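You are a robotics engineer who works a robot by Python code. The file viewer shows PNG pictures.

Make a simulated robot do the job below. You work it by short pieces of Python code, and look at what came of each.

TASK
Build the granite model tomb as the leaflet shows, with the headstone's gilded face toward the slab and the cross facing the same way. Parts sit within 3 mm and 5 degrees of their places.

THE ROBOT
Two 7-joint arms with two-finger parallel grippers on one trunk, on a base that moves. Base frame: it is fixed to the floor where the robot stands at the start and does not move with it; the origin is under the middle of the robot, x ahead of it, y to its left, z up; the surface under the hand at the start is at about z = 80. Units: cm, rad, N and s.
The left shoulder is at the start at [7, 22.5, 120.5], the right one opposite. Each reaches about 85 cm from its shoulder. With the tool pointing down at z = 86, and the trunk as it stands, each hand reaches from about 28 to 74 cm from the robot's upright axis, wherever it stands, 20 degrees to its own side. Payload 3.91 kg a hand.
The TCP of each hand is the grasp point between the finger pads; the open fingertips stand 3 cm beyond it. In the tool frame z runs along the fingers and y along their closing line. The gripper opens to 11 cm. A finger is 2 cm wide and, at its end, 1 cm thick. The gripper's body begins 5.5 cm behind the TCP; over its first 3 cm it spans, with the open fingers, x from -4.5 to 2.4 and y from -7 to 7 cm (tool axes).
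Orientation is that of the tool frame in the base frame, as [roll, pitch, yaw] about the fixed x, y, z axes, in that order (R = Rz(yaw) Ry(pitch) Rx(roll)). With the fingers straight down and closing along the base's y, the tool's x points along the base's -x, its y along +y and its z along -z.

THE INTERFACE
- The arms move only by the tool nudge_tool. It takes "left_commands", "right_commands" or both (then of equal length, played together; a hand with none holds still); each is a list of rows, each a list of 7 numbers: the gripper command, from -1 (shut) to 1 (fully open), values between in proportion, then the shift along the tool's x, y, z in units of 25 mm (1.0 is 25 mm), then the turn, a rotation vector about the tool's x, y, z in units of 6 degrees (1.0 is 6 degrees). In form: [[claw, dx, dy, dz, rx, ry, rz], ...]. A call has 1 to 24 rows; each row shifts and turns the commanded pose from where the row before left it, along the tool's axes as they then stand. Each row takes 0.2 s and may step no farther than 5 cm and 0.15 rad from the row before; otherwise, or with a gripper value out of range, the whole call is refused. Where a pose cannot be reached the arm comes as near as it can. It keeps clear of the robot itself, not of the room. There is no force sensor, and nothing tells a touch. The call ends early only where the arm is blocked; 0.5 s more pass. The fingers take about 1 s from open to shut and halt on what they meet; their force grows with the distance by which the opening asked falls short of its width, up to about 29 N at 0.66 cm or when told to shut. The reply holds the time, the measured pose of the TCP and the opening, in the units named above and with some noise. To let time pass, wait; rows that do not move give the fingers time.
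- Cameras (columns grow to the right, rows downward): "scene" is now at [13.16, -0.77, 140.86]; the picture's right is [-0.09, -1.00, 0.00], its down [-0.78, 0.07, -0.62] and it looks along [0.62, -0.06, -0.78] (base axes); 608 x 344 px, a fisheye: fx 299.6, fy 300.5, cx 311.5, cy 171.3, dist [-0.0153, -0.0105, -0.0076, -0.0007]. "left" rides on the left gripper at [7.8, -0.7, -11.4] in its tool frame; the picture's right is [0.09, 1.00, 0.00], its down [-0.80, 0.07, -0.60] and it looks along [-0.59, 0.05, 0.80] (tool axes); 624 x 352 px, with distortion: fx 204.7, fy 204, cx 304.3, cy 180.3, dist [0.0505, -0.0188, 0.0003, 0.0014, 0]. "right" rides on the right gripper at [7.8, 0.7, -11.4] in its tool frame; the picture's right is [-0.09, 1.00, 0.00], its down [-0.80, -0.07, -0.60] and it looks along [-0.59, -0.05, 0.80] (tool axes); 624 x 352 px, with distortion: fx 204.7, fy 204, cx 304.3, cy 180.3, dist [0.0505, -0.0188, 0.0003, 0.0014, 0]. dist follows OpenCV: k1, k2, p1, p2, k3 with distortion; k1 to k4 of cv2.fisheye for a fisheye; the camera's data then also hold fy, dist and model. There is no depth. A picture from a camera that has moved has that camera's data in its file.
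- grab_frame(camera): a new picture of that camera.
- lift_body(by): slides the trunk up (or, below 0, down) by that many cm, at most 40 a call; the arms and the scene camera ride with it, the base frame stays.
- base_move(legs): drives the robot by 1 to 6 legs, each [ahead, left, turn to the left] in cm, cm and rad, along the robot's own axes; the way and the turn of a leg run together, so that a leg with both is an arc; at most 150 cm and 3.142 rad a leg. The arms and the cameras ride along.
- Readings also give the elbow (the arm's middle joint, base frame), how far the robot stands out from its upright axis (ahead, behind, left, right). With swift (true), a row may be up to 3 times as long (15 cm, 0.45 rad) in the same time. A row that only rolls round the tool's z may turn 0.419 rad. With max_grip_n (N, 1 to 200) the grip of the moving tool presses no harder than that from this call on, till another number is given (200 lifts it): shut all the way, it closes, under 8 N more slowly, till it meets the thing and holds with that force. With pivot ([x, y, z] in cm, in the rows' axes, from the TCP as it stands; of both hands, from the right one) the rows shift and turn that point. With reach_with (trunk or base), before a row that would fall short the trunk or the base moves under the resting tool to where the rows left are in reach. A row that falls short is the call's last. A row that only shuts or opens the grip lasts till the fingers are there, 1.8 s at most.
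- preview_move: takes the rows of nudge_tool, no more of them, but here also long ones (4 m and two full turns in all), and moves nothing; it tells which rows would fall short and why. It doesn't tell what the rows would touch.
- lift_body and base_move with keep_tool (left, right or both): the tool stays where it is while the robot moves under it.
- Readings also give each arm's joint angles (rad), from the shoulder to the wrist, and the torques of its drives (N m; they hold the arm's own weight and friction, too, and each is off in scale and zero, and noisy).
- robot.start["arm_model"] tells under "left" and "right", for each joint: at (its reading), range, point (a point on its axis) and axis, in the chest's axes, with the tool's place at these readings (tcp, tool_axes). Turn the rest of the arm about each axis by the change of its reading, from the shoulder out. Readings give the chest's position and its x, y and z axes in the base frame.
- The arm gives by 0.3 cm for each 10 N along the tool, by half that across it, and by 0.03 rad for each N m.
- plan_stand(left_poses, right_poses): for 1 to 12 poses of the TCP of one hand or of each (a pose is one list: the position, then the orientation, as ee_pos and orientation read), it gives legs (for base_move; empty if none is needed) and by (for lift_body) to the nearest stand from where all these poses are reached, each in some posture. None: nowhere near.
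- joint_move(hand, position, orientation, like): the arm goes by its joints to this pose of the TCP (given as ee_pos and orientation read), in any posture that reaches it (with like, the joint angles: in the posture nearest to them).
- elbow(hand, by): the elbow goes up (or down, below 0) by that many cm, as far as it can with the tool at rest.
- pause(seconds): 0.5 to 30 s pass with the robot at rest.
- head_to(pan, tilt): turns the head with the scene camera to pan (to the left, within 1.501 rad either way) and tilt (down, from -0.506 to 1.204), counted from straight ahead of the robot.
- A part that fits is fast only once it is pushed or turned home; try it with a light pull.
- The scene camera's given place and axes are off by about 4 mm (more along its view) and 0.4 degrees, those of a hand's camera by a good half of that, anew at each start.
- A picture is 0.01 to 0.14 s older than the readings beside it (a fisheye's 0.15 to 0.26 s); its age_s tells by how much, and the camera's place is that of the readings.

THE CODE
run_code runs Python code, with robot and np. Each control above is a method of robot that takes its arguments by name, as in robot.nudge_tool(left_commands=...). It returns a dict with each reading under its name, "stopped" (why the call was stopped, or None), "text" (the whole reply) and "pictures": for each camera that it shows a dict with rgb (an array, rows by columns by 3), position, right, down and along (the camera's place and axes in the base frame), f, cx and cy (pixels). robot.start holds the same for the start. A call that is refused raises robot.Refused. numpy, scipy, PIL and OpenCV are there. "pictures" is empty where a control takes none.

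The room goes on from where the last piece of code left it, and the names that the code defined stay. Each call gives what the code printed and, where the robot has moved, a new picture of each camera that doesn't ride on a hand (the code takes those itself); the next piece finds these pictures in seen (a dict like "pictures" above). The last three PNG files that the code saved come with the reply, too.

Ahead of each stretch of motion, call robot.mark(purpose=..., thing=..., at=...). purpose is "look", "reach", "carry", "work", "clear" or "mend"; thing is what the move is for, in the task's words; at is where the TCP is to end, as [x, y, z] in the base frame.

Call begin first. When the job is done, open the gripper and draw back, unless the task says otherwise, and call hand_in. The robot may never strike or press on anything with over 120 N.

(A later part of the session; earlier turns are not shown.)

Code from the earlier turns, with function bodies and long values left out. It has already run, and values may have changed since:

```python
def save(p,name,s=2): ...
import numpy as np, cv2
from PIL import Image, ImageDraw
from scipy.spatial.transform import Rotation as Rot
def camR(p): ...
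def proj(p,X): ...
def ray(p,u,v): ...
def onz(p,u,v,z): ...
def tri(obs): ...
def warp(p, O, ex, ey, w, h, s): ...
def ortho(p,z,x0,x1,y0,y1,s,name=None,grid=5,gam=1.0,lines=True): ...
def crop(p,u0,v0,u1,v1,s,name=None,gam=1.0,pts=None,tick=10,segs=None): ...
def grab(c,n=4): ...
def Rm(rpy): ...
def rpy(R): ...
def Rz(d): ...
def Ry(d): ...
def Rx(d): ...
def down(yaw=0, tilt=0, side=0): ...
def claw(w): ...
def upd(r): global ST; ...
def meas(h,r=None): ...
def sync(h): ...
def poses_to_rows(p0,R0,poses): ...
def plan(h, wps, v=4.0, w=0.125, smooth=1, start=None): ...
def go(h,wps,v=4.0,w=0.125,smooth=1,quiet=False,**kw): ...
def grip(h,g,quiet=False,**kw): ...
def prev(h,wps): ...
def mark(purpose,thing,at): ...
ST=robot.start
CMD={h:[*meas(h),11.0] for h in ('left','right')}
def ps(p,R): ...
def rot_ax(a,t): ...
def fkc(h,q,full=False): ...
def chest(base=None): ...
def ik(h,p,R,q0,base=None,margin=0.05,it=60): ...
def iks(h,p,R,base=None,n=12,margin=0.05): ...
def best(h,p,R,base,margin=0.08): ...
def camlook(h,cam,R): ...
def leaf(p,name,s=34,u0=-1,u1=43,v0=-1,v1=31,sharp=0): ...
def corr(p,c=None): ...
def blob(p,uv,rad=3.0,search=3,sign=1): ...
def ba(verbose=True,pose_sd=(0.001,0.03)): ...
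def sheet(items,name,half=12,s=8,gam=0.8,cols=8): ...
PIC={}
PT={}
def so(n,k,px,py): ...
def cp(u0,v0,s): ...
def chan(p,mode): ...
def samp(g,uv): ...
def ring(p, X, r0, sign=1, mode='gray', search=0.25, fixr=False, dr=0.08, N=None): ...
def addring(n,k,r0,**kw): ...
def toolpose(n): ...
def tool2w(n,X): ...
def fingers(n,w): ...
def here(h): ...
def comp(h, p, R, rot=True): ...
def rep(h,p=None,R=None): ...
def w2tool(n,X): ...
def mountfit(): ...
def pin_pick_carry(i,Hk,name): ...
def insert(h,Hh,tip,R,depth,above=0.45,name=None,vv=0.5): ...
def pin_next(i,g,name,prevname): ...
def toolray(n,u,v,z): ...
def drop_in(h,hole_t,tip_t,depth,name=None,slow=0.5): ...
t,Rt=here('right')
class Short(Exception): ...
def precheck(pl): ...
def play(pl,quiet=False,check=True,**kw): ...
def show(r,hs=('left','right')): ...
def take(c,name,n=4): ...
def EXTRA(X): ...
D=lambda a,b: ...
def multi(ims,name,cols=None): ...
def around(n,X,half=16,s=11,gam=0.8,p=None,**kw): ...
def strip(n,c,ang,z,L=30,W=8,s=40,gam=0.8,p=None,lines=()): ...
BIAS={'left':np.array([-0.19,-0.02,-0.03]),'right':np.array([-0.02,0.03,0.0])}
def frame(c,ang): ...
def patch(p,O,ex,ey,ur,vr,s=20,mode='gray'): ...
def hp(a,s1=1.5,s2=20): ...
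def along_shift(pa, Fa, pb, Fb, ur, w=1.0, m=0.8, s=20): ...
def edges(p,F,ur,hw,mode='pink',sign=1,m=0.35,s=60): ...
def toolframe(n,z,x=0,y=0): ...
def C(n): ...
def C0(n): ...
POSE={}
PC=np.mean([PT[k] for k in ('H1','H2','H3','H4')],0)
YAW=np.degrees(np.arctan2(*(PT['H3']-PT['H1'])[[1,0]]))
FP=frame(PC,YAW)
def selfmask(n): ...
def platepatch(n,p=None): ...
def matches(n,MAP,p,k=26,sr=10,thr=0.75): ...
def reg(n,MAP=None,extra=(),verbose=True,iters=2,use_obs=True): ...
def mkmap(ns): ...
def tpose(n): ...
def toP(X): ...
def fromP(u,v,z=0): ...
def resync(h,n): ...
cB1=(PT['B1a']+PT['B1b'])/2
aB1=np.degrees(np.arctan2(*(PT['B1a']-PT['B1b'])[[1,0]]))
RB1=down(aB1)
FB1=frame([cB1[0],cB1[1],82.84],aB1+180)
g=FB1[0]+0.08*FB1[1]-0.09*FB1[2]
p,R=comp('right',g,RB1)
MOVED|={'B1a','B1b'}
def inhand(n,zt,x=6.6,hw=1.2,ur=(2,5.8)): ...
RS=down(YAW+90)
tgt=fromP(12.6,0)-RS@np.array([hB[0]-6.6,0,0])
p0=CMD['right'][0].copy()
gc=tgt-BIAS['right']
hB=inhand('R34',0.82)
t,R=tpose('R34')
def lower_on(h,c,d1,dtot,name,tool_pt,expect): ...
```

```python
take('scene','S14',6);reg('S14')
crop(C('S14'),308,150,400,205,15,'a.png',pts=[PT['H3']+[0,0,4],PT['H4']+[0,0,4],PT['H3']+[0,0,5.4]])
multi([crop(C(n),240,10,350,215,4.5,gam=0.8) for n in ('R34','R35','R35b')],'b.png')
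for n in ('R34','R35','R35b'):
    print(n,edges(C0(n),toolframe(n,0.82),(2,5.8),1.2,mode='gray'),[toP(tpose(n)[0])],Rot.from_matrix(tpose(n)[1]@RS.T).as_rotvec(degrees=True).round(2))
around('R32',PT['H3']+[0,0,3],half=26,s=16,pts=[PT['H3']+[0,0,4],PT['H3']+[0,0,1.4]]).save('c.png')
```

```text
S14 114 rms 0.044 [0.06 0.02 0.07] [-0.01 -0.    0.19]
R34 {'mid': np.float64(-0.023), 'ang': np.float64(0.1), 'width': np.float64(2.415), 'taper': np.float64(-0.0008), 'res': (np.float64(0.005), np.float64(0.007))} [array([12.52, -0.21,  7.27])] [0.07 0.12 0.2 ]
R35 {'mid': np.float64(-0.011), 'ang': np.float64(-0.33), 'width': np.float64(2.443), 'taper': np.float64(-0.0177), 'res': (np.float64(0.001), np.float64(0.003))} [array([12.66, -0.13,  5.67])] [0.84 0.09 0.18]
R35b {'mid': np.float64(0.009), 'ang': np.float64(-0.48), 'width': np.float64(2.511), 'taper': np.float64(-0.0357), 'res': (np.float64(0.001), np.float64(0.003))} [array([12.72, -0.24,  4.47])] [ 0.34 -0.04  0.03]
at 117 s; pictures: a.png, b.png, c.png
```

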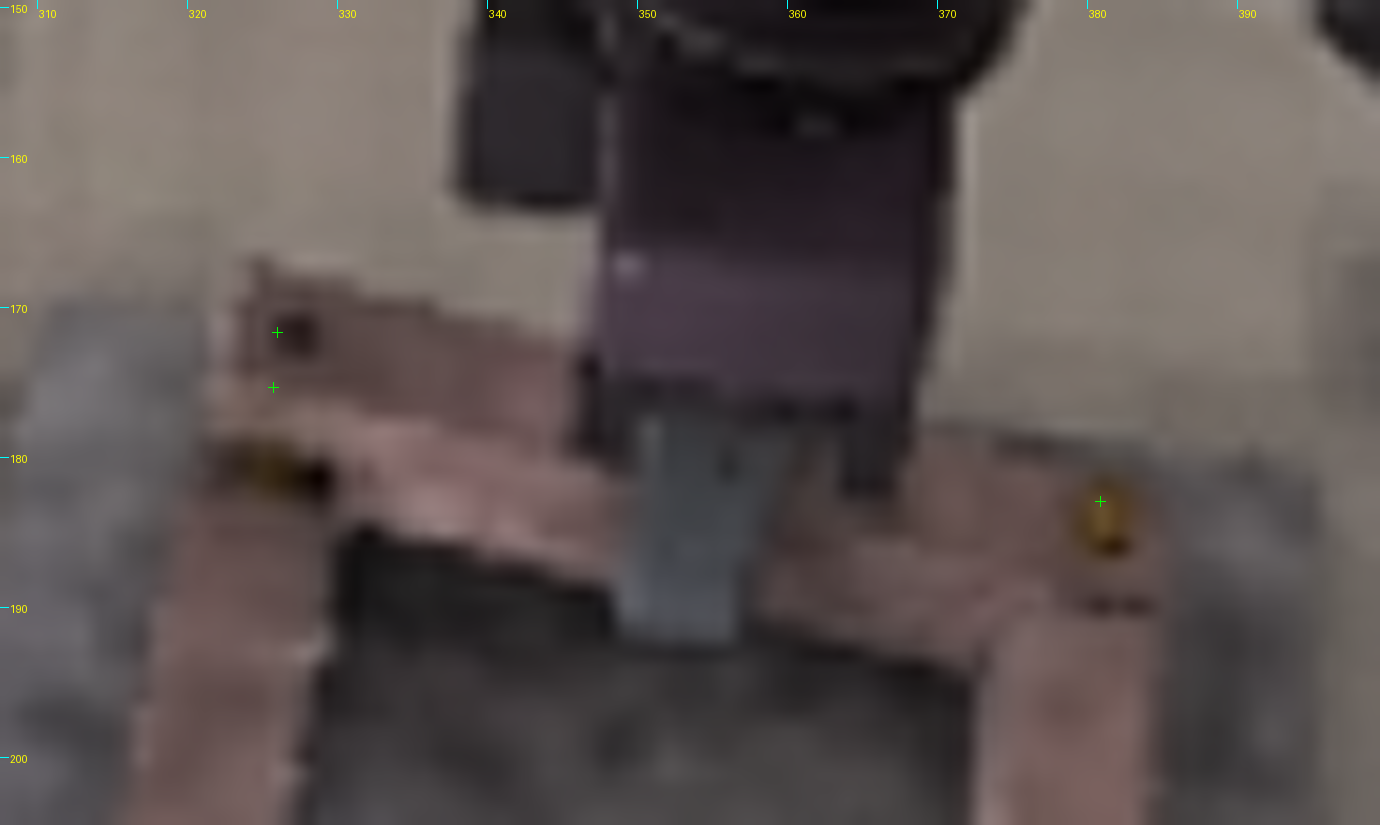

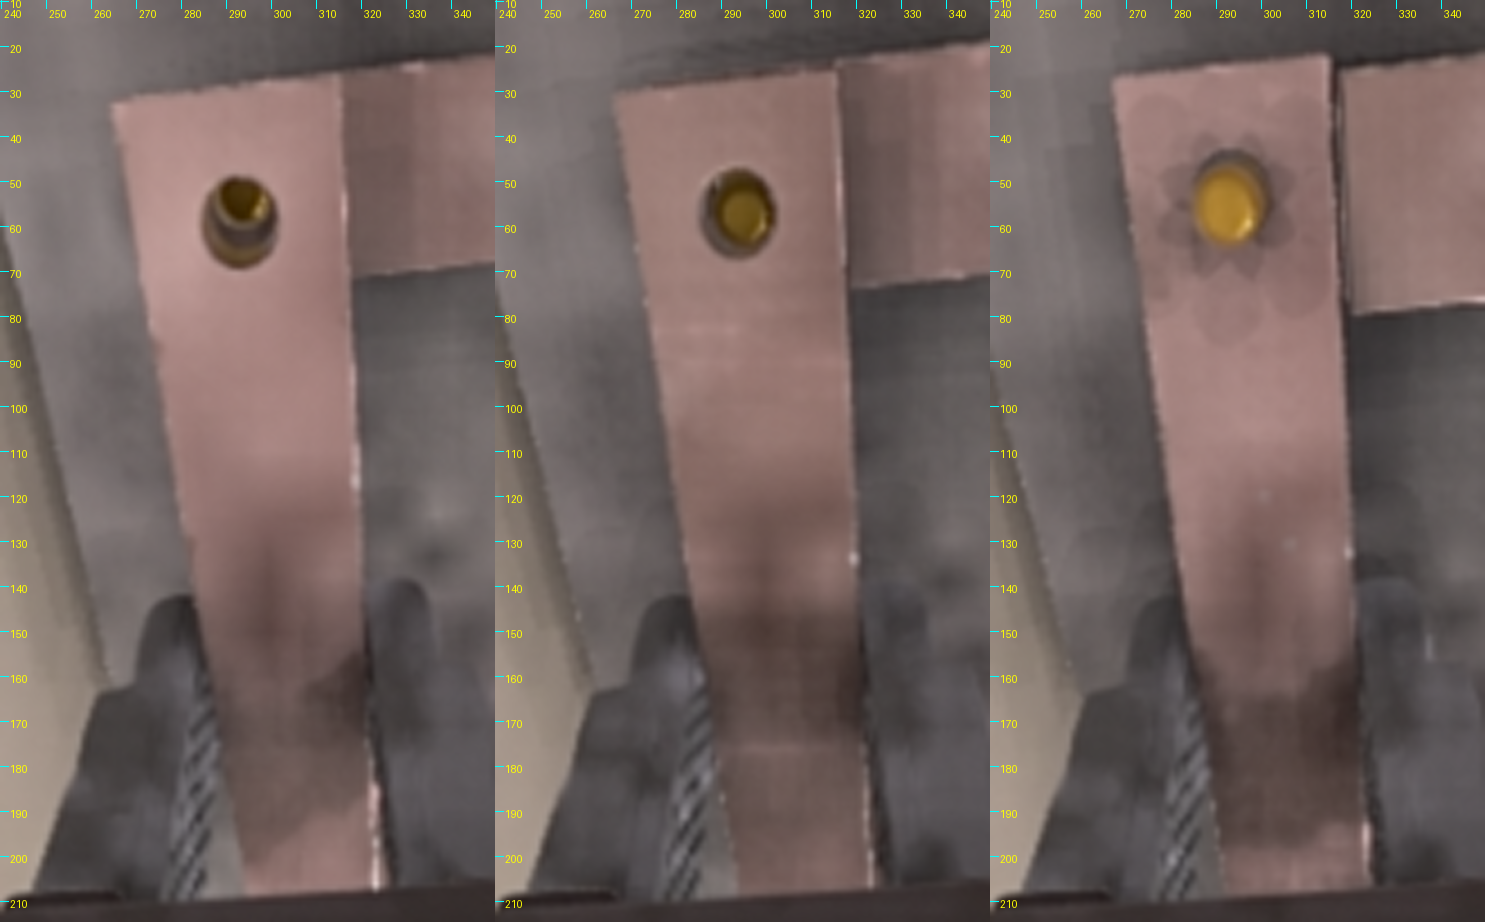

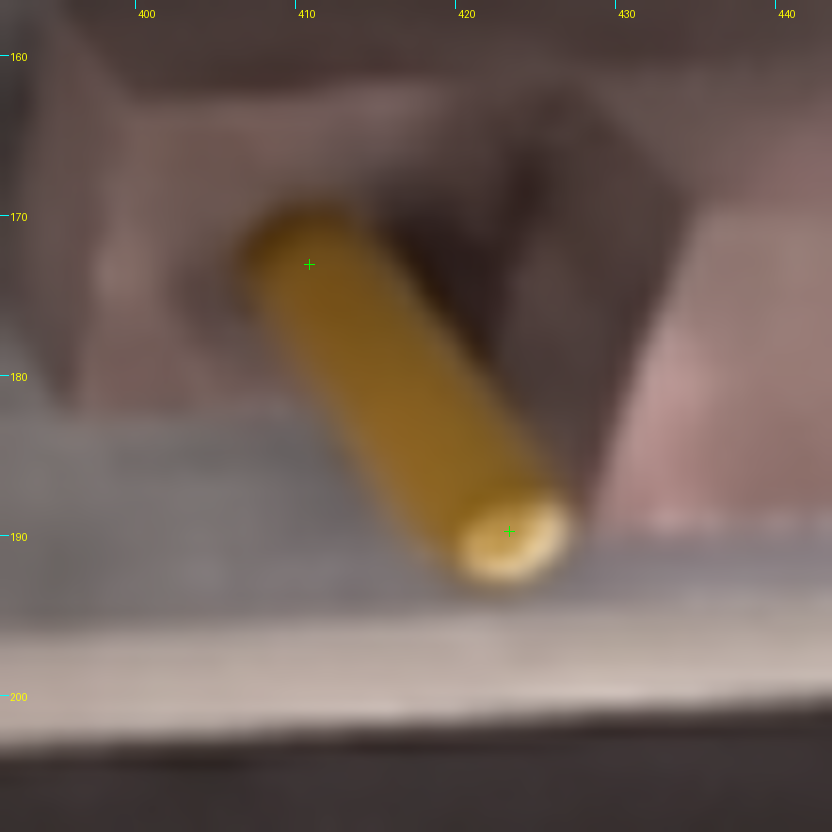

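```python
reg('R32')
ims=[]
for n in ('R21','R24','R25','R32','S9','S13','S14'):
    if n not in POSE: reg(n)
    ims.append(around(n,PT['H3']+[0,0,3],half=16 if n[0]=='R' else 10,s=11 if n[0]=='R' else 17,segs=[(PT['H3']+[0,0,1.4],PT['H3']+[0,0,4])],tick=5))
multi(ims,'a.png',cols=4)
print([ (n,proj(C(n),PT['H3']+[0,0,4]).round(1)) for n in ('R21','R24','R25','R32','S9','S13','S14')])
```

```text
R32 76 rms 0.081 [-0.01 -0.08 -0.1 ] [-0.03  0.13 -0.14]
S9 215 rms 0.025 [-0.04  0.05  0.01] [-0.05 -0.05  0.18]
[('R21', array([304.3, 202.7])), ('R24', array([304.2, 187.5])), ('R25', array([303.8, 187.5])), ('R32', array([423.1, 188.4])), ('S9', array([277.8, 168.2])), ('S13', array([326.4, 174.8])), ('S14', array([325.8, 175.4]))]
at 117 s; pictures: a.png
```

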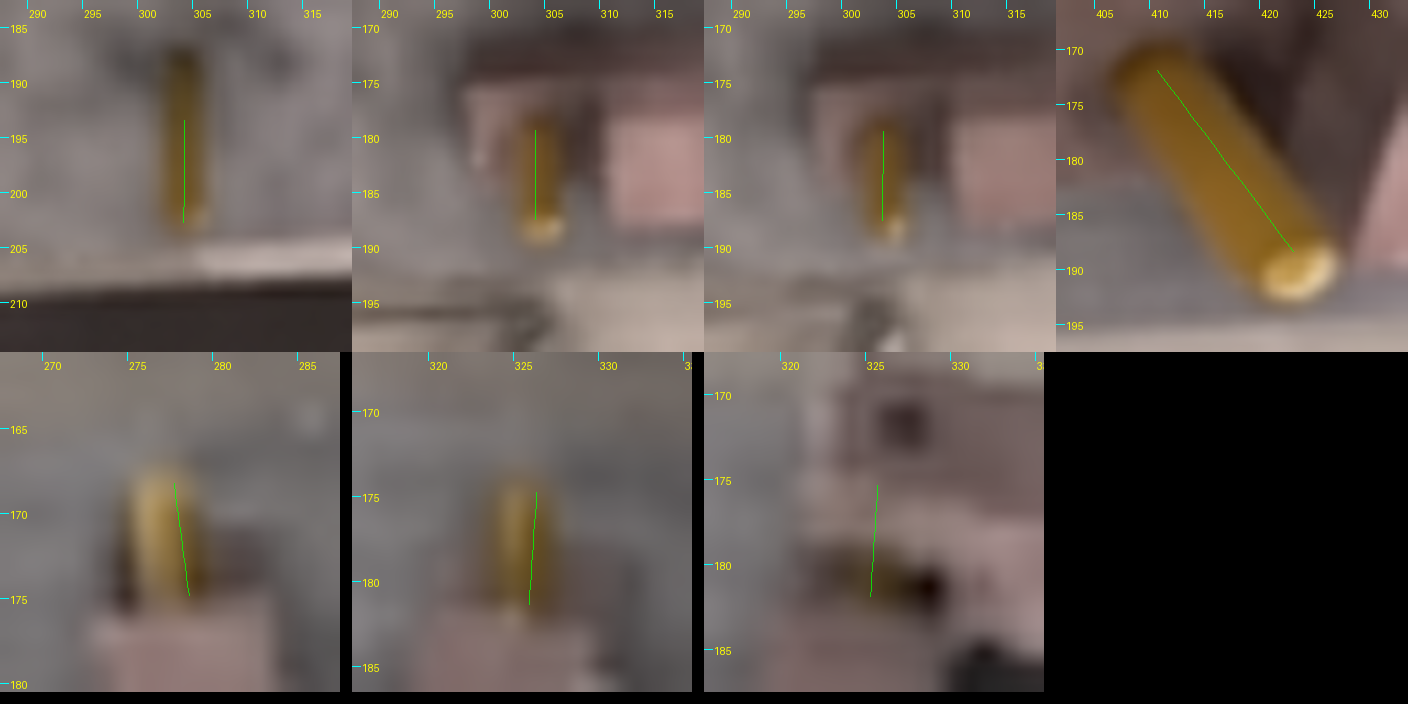

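```python
t34,R34_=tpose('R34');b=t34-PIC['R34']['cmd'][0];Eb=R34_@PIC['R34']['cmd'][1].T;print(b)
th=np.radians(10.4);rh=toolray('R35b',292.6,52.8,1.5);print(rh)
dk=np.array([np.cos(th),0,np.sin(th)]);nk=np.array([-np.sin(th),0,np.cos(th)])
lt=rh-13.2*dk;lb=lt+1.4*nk;lb[0]-=0.05;lb[1]=0.02
t,R=tpose('R35b');print('left top',toP(t+R@lt),'scene',toP(onz(C('S14'),327.3,172,PC[2]+5.36)),'left bottom',toP(t+R@lb))
def Ru(d): return Rot.from_rotvec(FP[1]*np.radians(d)).as_matrix()
Rt=Ru(-7.4)@RS;tt=fromP(12.57,6.8,4.3)-Rt@lb
mark('mend','short kerb 1',tt)
p0=CMD['right'][0].copy()
go('right',[(p0+[0,0,1.0],None,None,0.5),(tt-b,Eb.T@Rt,None,0.35)],w=0.03,smooth=0.6)
take('right','R36');take('scene','S15',6);reg('R36');reg('S15')
t,R=tpose('R36');print('left top',toP(t+R@lt),'left bottom',toP(t+R@lb),'right top',toP(t+R@rh))
print(edges(C0('R36'),toolframe('R36',0.82),(2,5.8),1.2,mode='gray'))
crop(C('S15'),308,150,400,205,15,'a.png',pts=[fromP(12.57,6.8,2.5),t+R@lt,t+R@rh])
crop(C('R36'),240,10,350,215,4.5,'b.png',gam=0.8)
```

```text
Traceback (most recent call last):
  File "code63", line 2, in <module>
    t34,R34_=tpose('R34');b=t34-PIC['R34']['cmd'][0];Eb=R34_@PIC['R34']['cmd'][1].T;print(b)
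                                ~~~~~~~~~~^^^^^^^
KeyError: 'cmd'
at 117 s; pictures: none, as the robot has not moved
```

```python
exec(open('lib7.py').read())
t34,R34_=tpose('R34');b=t34-gc;Eb=R34_@RS.T;print(b,CMD['right'][0]-gc)
b=0.5*(b+BIAS['right'])
th=np.radians(10.4);rh=toolray('R35b',292.6,52.8,1.5);print(rh)
dk=np.array([np.cos(th),0,np.sin(th)]);nk=np.array([-np.sin(th),0,np.cos(th)])
lt=rh-13.2*dk;lb=lt+1.4*nk;lb[0]+=0.05;lb[1]=0.02
t,R=tpose('R35b');print('left top',toP(t+R@lt),'scene',toP(onz(C('S14'),327.3,172,PC[2]+5.36)),'left bottom',toP(t+R@lb))
def Ru(d): return Rot.from_rotvec(FP[1]*np.radians(d)).as_matrix()
Rt=Ru(-7.4)@RS;tt=fromP(12.57,6.8,4.3)-Rt@lb
mark('mend','short kerb 1',tt)
p0=CMD['right'][0].copy()
go('right',[(p0+[0,0,1.0],None,None,0.5),(tt-b,Eb.T@Rt,None,0.35)],w=0.03,smooth=0.6)
take('right','R36');take('scene','S15',6);reg('R36');reg('S15')
t,R=tpose('R36');print('left top',toP(t+R@lt),'left bottom',toP(t+R@lb),'right top',toP(t+R@rh))
print(edges(C0('R36'),toolframe('R36',0.82),(2,5.8),1.2,mode='gray'))
crop(C('S15'),308,150,400,205,15,'a.png',pts=[fromP(12.57,6.8,2.5),t+R@lt,t+R@rh])
crop(C('R36'),240,10,350,215,4.5,'b.png',gam=0.8)
```

```text
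[ 0.04505287 -0.12046849  0.05430235] [ 0.07102526 -0.02748478 -3.75      ]
[ 6.46308656 -0.08993404  1.5       ]
left top [12.81  6.27  5.39] scene [12.62  6.29  5.36] left bottom [12.7   6.48  4.01]
t=119.5 chest [24.37, -5.72, 121.11]
 right p=[79.07 -3.73 87.39] err=[0.04 0.07 0.11] rerr=[ 0.26 -0.13  0.01] open=2.42 q=[1.74, 0.35, -2.09, 1.39, -1.26, 0.19, 1.31] tq=[18.7, 1.7, 7.8, -1.8, -0.4, -0.2, 0.1]
R36 77 rms 0.060 [ 0.03 -0.02  0.12] [ 0.11 -0.09  0.07]
S15 118 rms 0.042 [ 0.02 -0.03  0.1 ] [ 0.   -0.06  0.13]
left top [12.65  6.79  5.63] left bottom [12.55  6.82  4.23] right top [12.59 -6.39  4.92]
{'mid': np.float64(0.012), 'ang': np.float64(-0.67), 'width': np.float64(2.527), 'taper': np.float64(-0.0402), 'res': (np.float64(0.002), np.float64(0.006))}
at 119 s; pictures: scene, a.png, b.png
```

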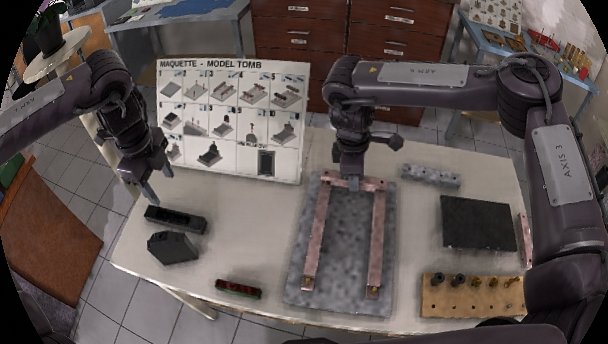

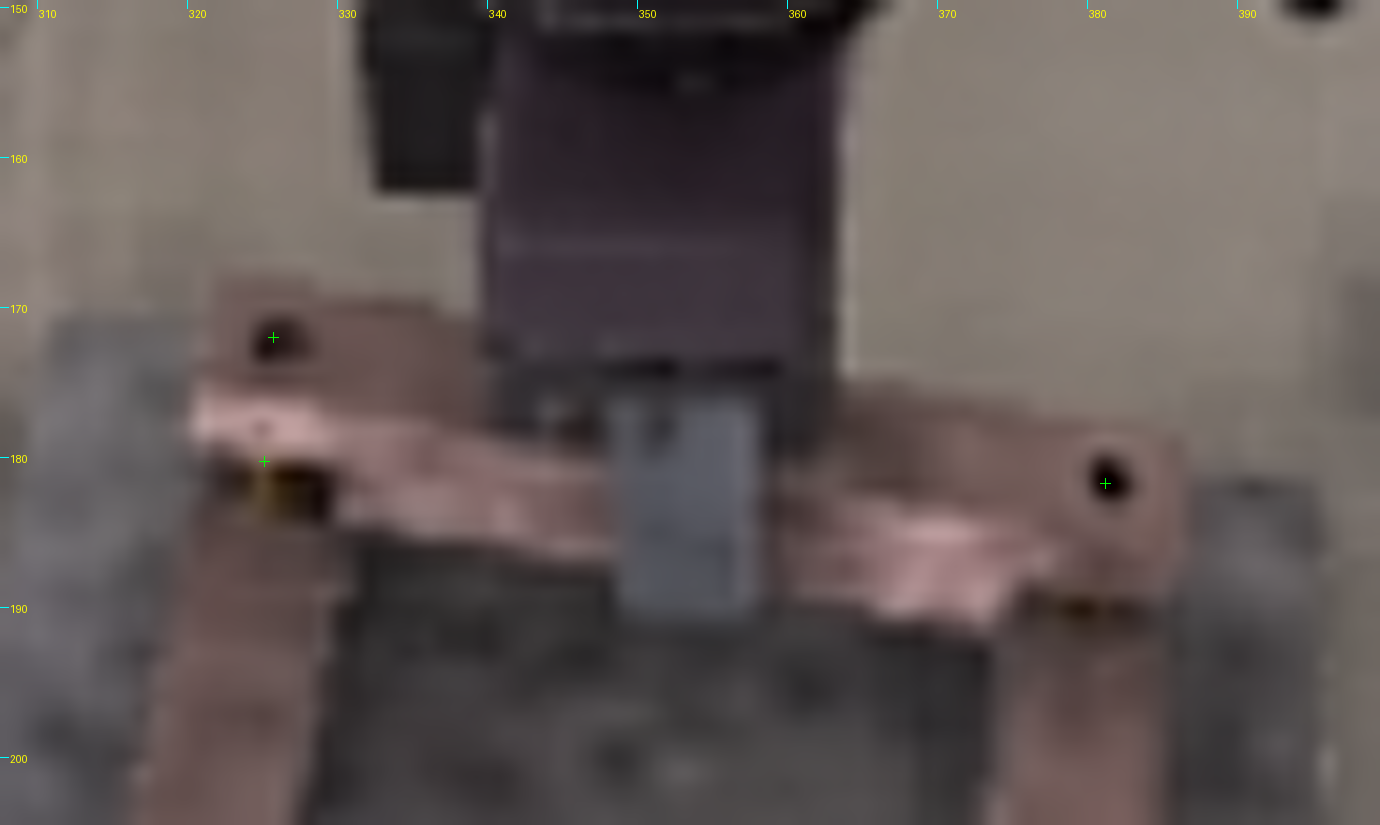

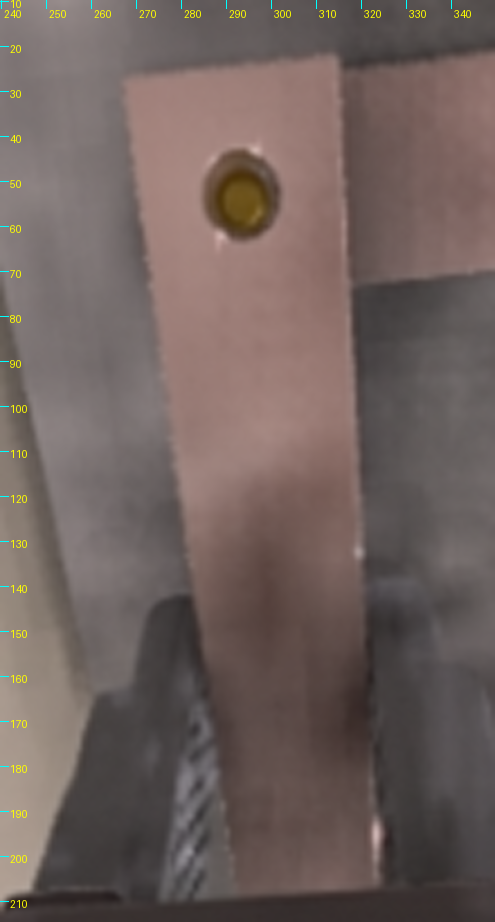

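```python
def vplane(n,u,v0,v1,z0,z1,s=70,gam=0.7,marks=()):
    im=warp(C(n),fromP(u,v1,z1),-FP[2],[0,0,-1],v1-v0,z1-z0,s);im=Image.fromarray((255*(im/255.*1.5).clip(0,1)**gam).astype(np.uint8));D=ImageDraw.Draw(im,'RGBA')
    for v in marks: D.line([((v1-v)*s,0),((v1-v)*s,im.height)],fill=(0,255,0,120))
    for z in range(int(z0)+1,int(z1)+1): D.text((2,(z1-z)*s-5),str(z),fill=(255,255,0))
    D.text((20,2),n,fill=(255,255,0));return im
multi([vplane(n,12.6,4.6,8.6,0,7,marks=(6.25,6.95)) for n in ('S6','S9','S13','S14','S15')],'a.png')
```

```text
at 119 s; pictures: a.png
```

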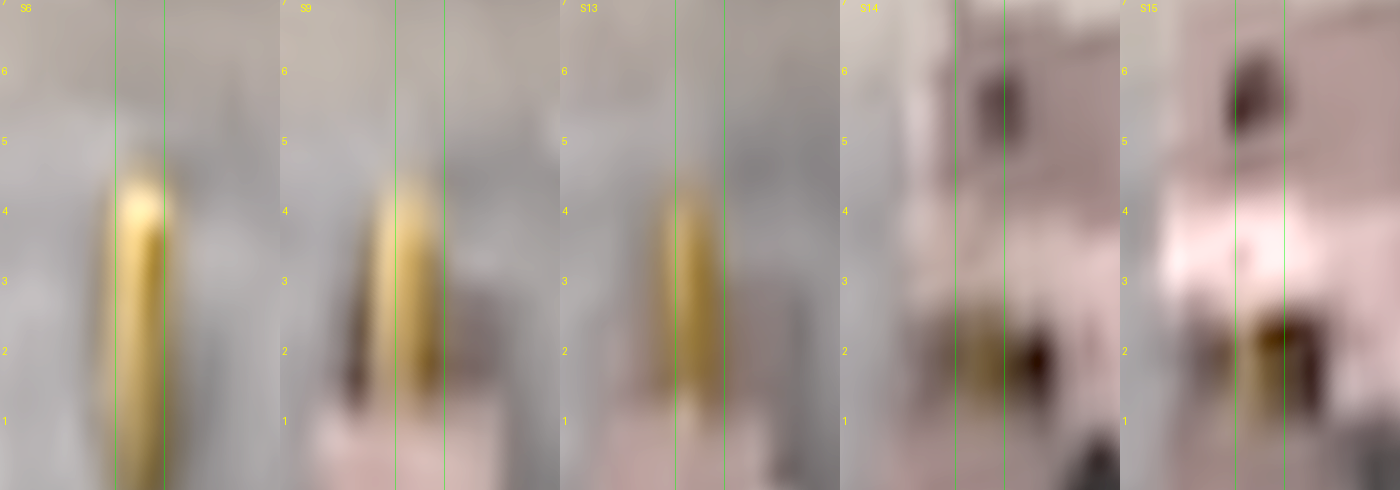

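```python
take('scene','S15x',16);POSE['S15x']=POSE['S15']
def prof(n,u,vc,z0,z1):
    a=warp(C(n),fromP(u,vc+1.5,z1),-FP[2],[0,0,-1],3,z1-z0,20).astype(float).mean(0)
    y=(a[:,1]-a[:,2])/(a.mean(1)+8);y-=np.percentile(y,25);w=np.clip(y-0.35*y.max(),0,None);v=vc+1.5-np.arange(len(y))/20
    y2=a[:,1]-a[:,2];y2-=np.percentile(y2,25);w2=np.clip(y2-0.35*y2.max(),0,None)
    return round((w*v).sum()/w.sum(),2),round((w2*v).sum()/w2.sum(),2)
for n in ('S6','S9','S10','S13','S14','S15','S15x'): print(n,prof(n,12.6,6.6,1.5,2.2),prof(n,12.6,6.6,3.2,3.9))
print(toP(onz(C('S15x'),*blob(PIC['S15x'],(326,172.4),rad=2.4,search=1)[0],PC[2]+5.63)),toP(onz(C('S15x'),*blob(PIC['S15x'],(381.3,181.4),rad=2.4,search=1)[0],PC[2]+4.92)))
multi([vplane(n,12.6,4.6,8.6,0,7,marks=(6.25,6.95)) for n in ('S13','S15x')],'a.png')
```

```text
S6 (np.float64(6.56), np.float64(6.64)) (np.float64(6.55), np.float64(6.6))
S9 (np.float64(6.68), np.float64(6.79)) (np.float64(6.79), np.float64(6.82))
S10 (np.float64(6.72), np.float64(6.74)) (np.float64(6.73), np.float64(6.8))
S13 (np.float64(6.7), np.float64(6.73)) (np.float64(6.75), np.float64(6.78))
S14 (np.float64(6.46), np.float64(6.54)) (np.float64(6.66), np.float64(6.63))
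S15 (np.float64(6.51), np.float64(6.66)) (np.float64(6.43), np.float64(6.63))
S15x (np.float64(6.52), np.float64(6.66)) (np.float64(6.52), np.float64(6.9))
[12.56  6.73  5.63] [12.63 -6.47  4.92]
at 119 s; pictures: a.png
```

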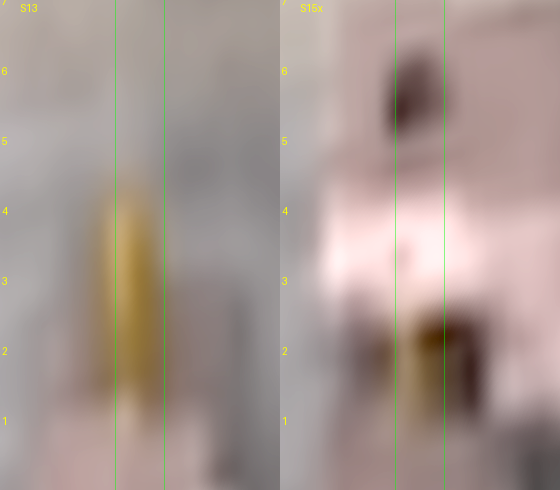

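```python
p0=CMD['right'][0].copy();tq0=np.array(ST['right_joint torques']);c=-0.19*FP[2]+0.01*FP[1]
R0_=CMD['right'][1];piv=p0+R0_@lb
R1_=Ru(-1.5)@R0_
go('right',[(p0+c,None,None,0.15),(piv+c+[0,0,-0.75]-R1_@lb,R1_,None,0.3)],w=0.02,smooth=0.4)
print((np.array(ST['right_joint torques'])-tq0).round(1))
take('right','R37');take('scene','S16',6);reg('R37');reg('S16')
t,R=tpose('R37');print('left top',toP(t+R@lt),'left bottom',toP(t+R@lb),'right top',toP(t+R@rh),Rot.from_matrix(R@CMD['right'][1].T).as_rotvec(degrees=True).round(2))
print(edges(C0('R37'),toolframe('R37',0.82),(2,5.8),1.2,mode='gray'))
crop(C('S16'),308,150,400,205,15,'a.png',pts=[t+R@lt,t+R@rh])
```

```text
t=120.5 chest [24.39, -5.7, 121.1]
 right p=[79.13 -3.91 86.74] err=[0.09 0.04 0.03] rerr=[ 0.08  0.16 -0.03] open=2.42 q=[1.72, 0.32, -2.1, 1.36, -1.27, 0.2, 1.3] tq=[18.1, 1.3, 7.2, -1.8, -0.6, -0.3, 0.1]
[-0.6 -0.4 -0.6  0.  -0.1 -0.   0. ]
R37 78 rms 0.066 [-0.11  0.01  0.07] [-0.05 -0.04  0.05]
S16 112 rms 0.035 [0.02 0.01 0.08] [-0.01 -0.03  0.14]
left top [12.68  6.74  4.85] left bottom [12.57  6.72  3.46] right top [12.62 -6.46  4.49] [ 0.11  0.34 -0.06]
{'mid': np.float64(0.02), 'ang': np.float64(-0.76), 'width': np.float64(2.539), 'taper': np.float64(-0.0425), 'res': (np.float64(0.001), np.float64(0.003))}
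at 121 s; pictures: scene, a.png
```

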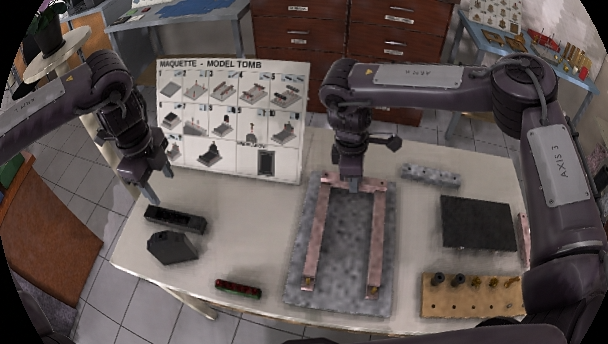

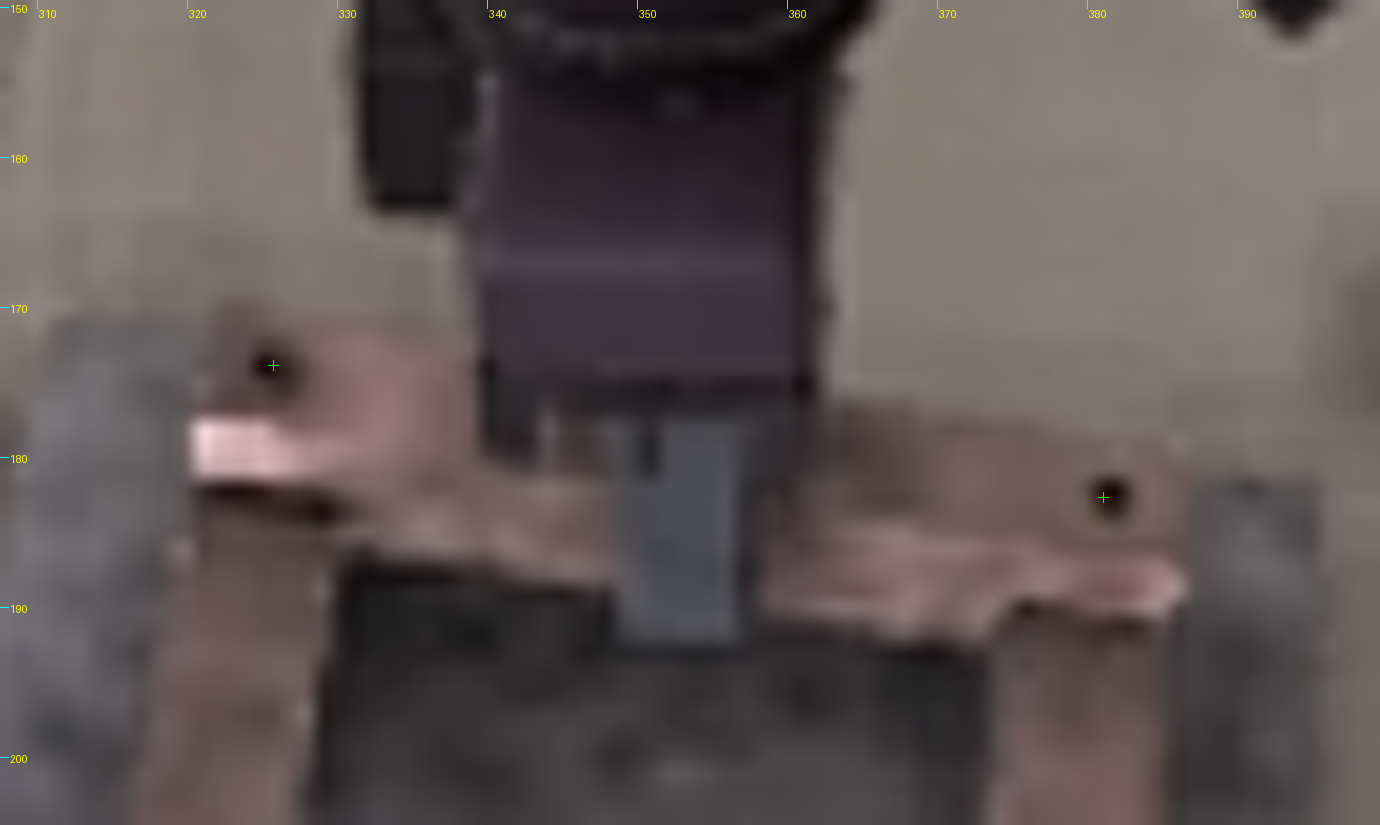

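```python
p0=CMD['right'][0].copy();tq0=np.array(ST['right_joint torques']);c=-0.09*FP[2]-0.02*FP[1]
R0_=CMD['right'][1];piv=p0+R0_@lb;R1_=Ru(-1.5)@R0_
mark('carry','short kerb 1',piv+c+[0,0,-2.05]-R1_@lb)
go('right',[(piv+c+[0,0,-0.6]-R1_@lb,R1_,None,0.4),(piv+c+[0,0,-2.05]-R1_@lb,R1_,None,0.4)],w=0.02,smooth=0.5)
print((np.array(ST['right_joint torques'])-tq0).round(1))
take('right','R38');take('scene','S17',6);reg('R38');reg('S17')
t,R=tpose('R38');print('left top',toP(t+R@lt),'right top',toP(t+R@rh))
crop(C('S17'),308,150,400,205,15,'a.png',pts=[fromP(12.6,6.6,4),fromP(12.6,-6.6,4)])
save(PIC['R38'],'b.png',2.4)
```

```text
t=121.9 chest [23.79, -5.78, 121.2]
 right p=[79.06 -3.91 86.15] err=[0.04 0.09 1.32] rerr=[0.09 0.45 0.03] open=2.43 q=[1.7, 0.28, -2.11, 1.31, -1.29, 0.21, 1.28] tq=[6.8, 0.5, 1.8, -1.9, 1.7, -1.0, 0.2]
[-11.2  -0.8  -5.4  -0.1   2.3  -0.8   0. ]
R38 80 rms 0.073 [-0.09  0.    0.02] [ 0.05 -0.05 -0.09]
S17 110 rms 0.035 [ 0.04 -0.01  0.09] [ 0.01 -0.05  0.24]
left top [12.63  6.68  4.27] right top [12.57 -6.52  4.2 ]
at 122 s; pictures: scene, a.png, b.png
```

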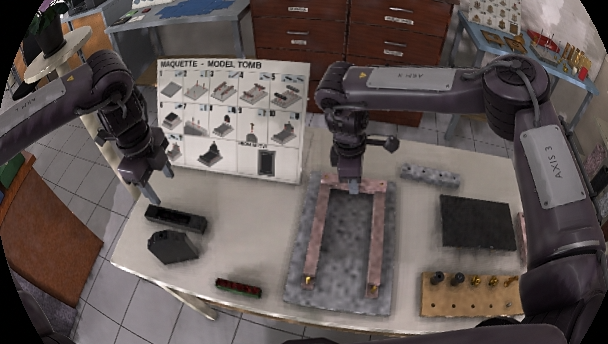

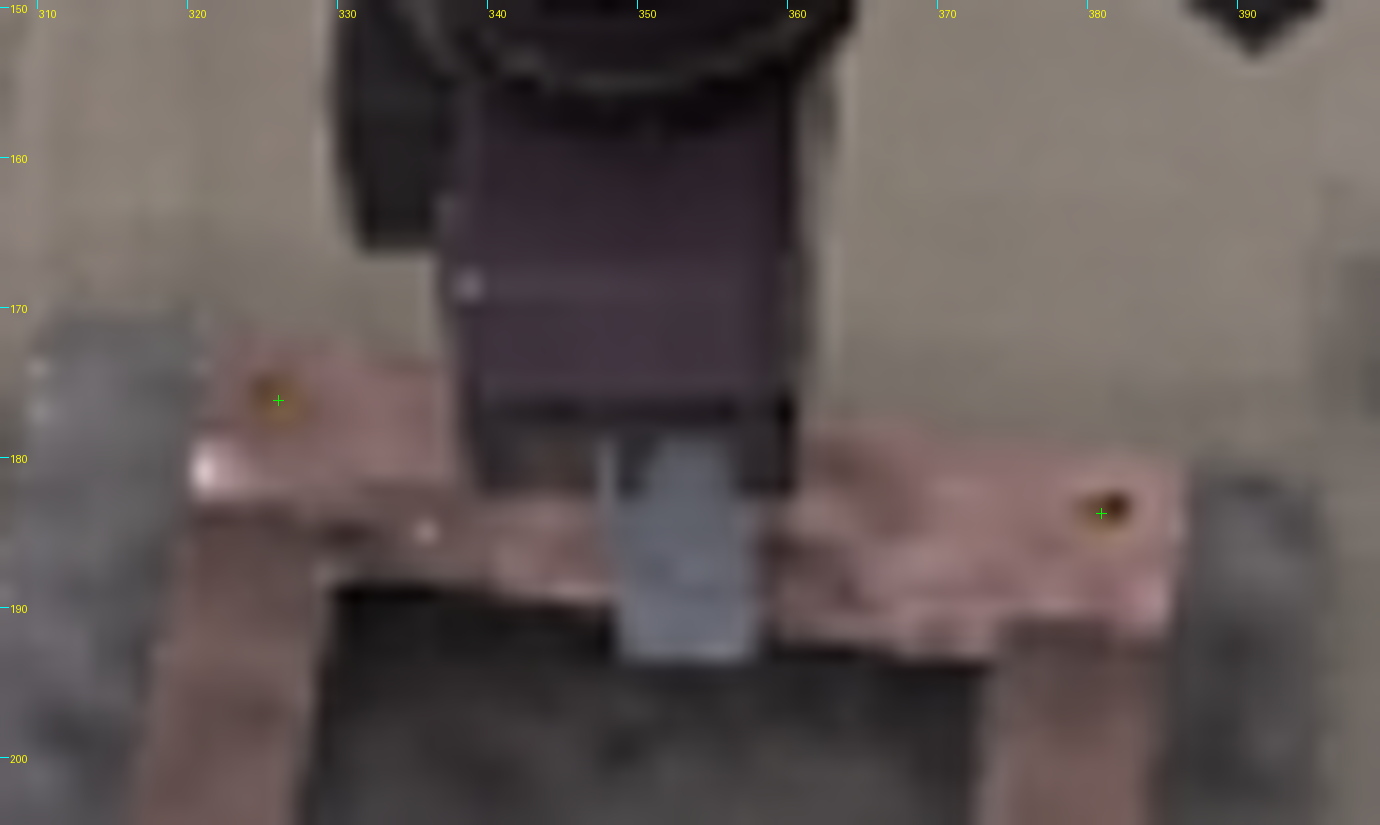

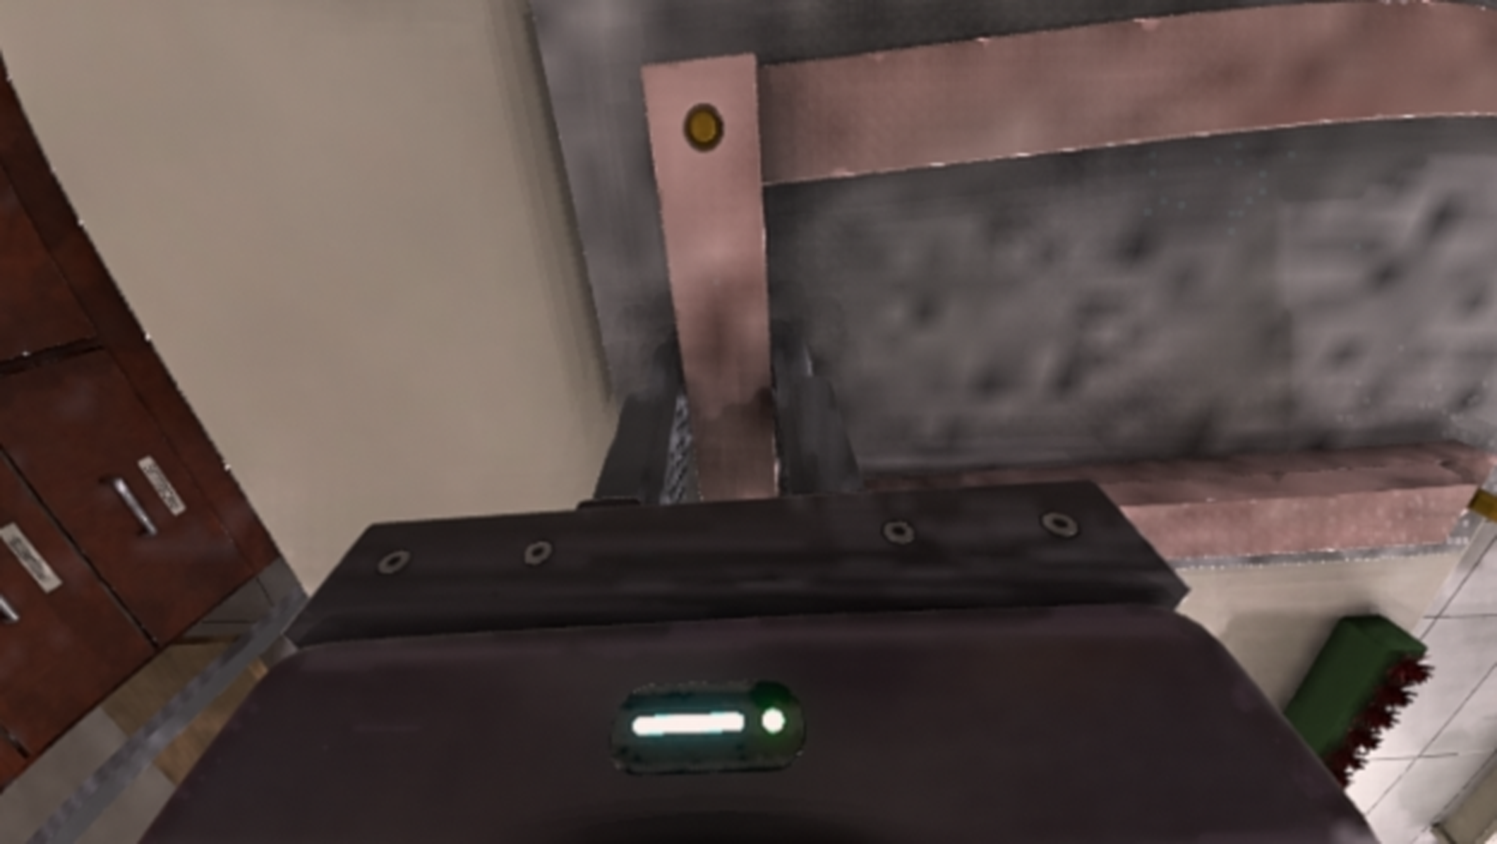

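```python
def pstrip(n,u0,u1,v0,v1,z,s=110,gam=0.7,ul=(),vl=()):
    im=warp(C(n),fromP(u1,v1,z),-FP[2],-FP[1],v1-v0,u1-u0,s);im=Image.fromarray((255*(im/255.)**gam).astype(np.uint8));D=ImageDraw.Draw(im,'RGBA')
    for v in vl: D.line([((v1-v)*s,0),((v1-v)*s,im.height)],fill=(0,255,0,140))
    for u in ul: D.line([(0,(u1-u)*s),(im.width,(u1-u)*s)],fill=(0,255,0,140))
    for v in range(int(np.ceil(v0)),int(np.floor(v1))+1): D.text(((v1-v)*s,2),str(v),fill=(255,255,0))
    for u in range(int(np.ceil(u0)),int(np.floor(u1))+1): D.text((2,(u1-u)*s-5),str(u),fill=(255,255,0))
    D.text((30,14),n+' z%.1f'%z,fill=(255,255,0));return im
multi([pstrip(n,9.5,14.2,-8.4,-4.4,z,s=90,ul=(11.35,),vl=(-5.4,-7.8)) for n,z in (('R32',2.8),('R35b',2.8),('R38',2.8))]+[pstrip('R38',9.5,14.2,-8.4,-4.4,4.2,s=90,ul=(11.4,13.8),vl=(-7.8,))]+[pstrip(n,9.5,14.2,4.4,8.4,z,s=90,ul=(11.35,),vl=(5.4,7.8)) for n,z in (('R24',2.8),('R32',2.8),('R32',1.4),('R38',2.8))],'a.png',cols=4)
```

```text
at 122 s; pictures: a.png
```

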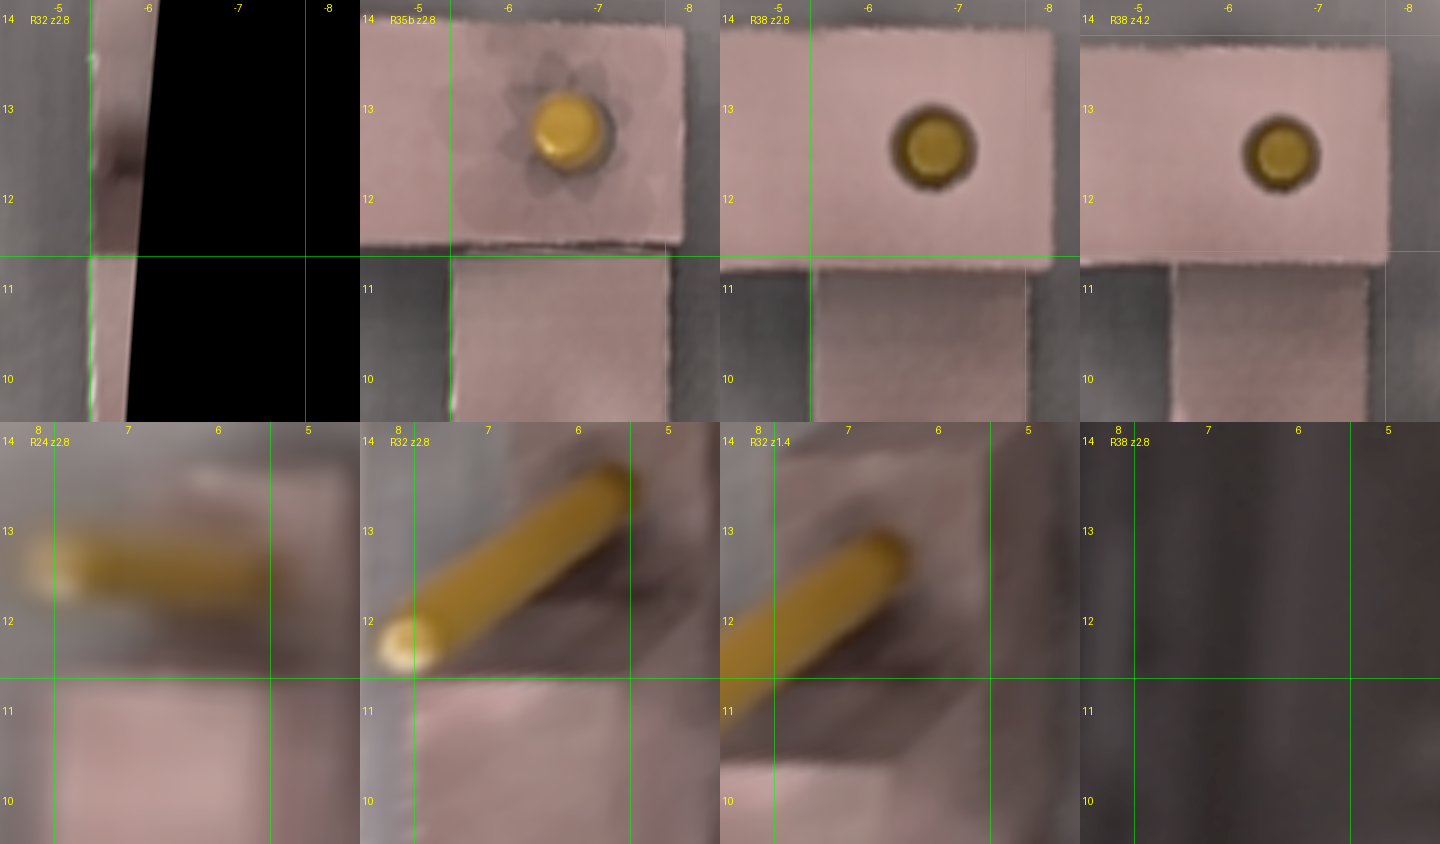

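```python
mark('mend','short kerb 1',[79.2,-3.95,84.8])
p0=CMD['right'][0].copy();c=0.15*FP[1]
go('right',[(p0+[0,0,1.45],None,None,0.6),(p0+c+[0,0,1.55],None,None,0.3)],smooth=0.4)
take('right','R39');reg('R39');t,R=tpose('R39');print('left top',toP(t+R@lt),'right top',toP(t+R@rh))
z=toP(t+R@rh)[2]
multi([pstrip('R39',9.5,14.2,-8.4,-2.4,z,s=110,ul=(11.4,13.8),vl=(-7.8,)),pstrip('R39',9.5,14.2,-8.4,-2.4,2.8,s=110,ul=(11.35,),vl=(-7.8,-5.4))],'a.png')
```

```text
t=123.1 chest [24.39, -5.73, 121.08]
 right p=[79.46 -3.85 86.51] err=[0.29 0.15 0.13] rerr=[-0.13 -0.08 -0.05] open=2.42 q=[1.71, 0.29, -2.11, 1.33, -1.3, 0.2, 1.3] tq=[18.8, 1.7, 7.1, -1.8, -0.6, -0.3, 0.2]
R39 80 rms 0.078 [-0.05  0.02 -0.05] [-0.01 -0.1  -0.02]
left top [12.89  6.65  4.43] right top [12.83 -6.55  4.44]
at 123 s; pictures: scene, a.png
```

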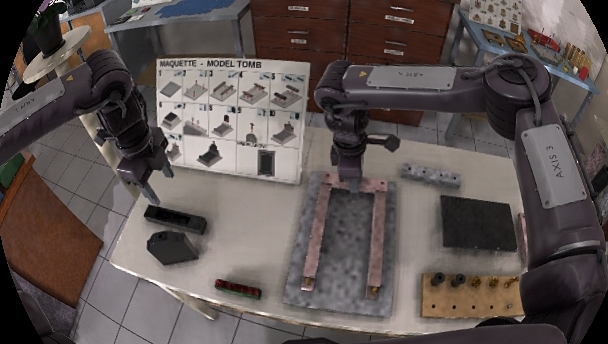

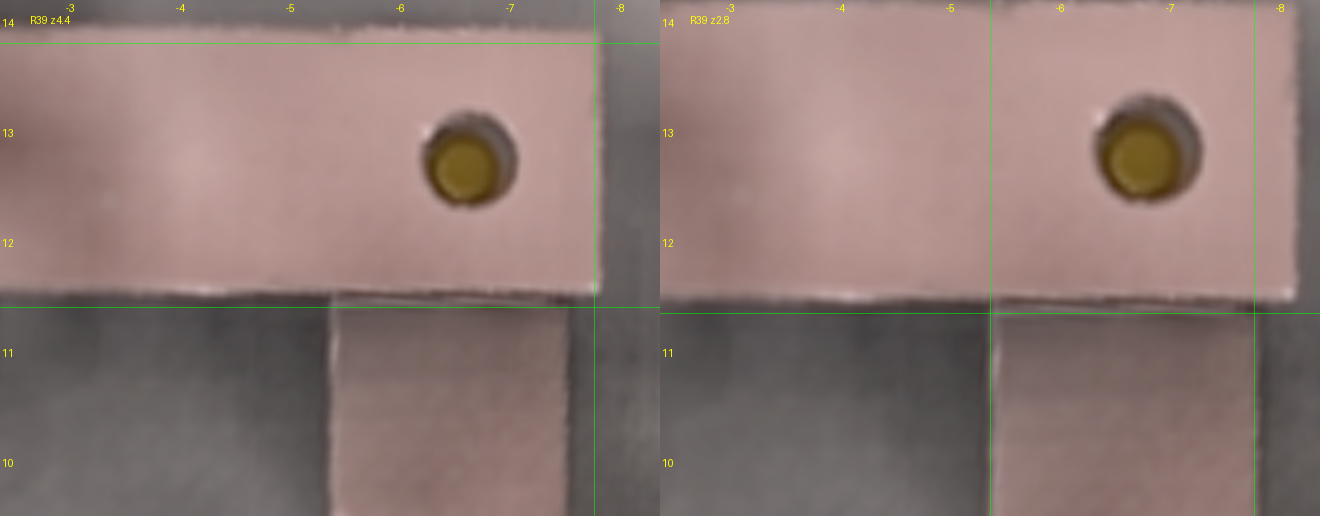

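```python
def step_down(h,c,d,name,tool_pt,v=0.35):
    p0=CMD[h][0].copy();tq0=np.array(ST[h+'_joint torques'])
    go(h,[(p0+c+[0,0,-d],None,None,v)],smooth=0.4,quiet=True)
    take(h,name);reg(name,verbose=False);t,R=tpose(name);z=toP(t+R@np.array(tool_pt))
    print(name,z,'ee err',(meas(h)[0]-CMD[h][0]).round(2),'dtq',(np.array(ST[h+'_joint torques'])-tq0).round(1));return z
z=step_down('right',-0.04*FP[1]+0.02*FP[2],0.65,'R40',rh)
if z[2]<4.0:
    z=step_down('right',-0.06*FP[1],z[2]-2.8+0.05,'R41',rh)
take('scene','S18',6);reg('S18')
crop(C('S18'),308,150,400,205,15,'a.png',pts=[fromP(12.6,6.6,4),fromP(12.6,-6.6,4)])
```

```text
R40 [12.76 -6.57  3.79] ee err [ 0.34 -0.01  0.22] dtq [-0.7 -0.3 -0.  -0.3 -0.2  0.  -0.1]
R41 [12.75 -6.61  2.95] ee err [ 0.25 -0.07  0.2 ] dtq [-1.4  1.1 -1.3  0.4 -0.1  0.1  0. ]
S18 101 rms 0.042 [ 0.02 -0.02  0.07] [-0.   -0.04  0.18]
at 125 s; pictures: scene, a.png
```

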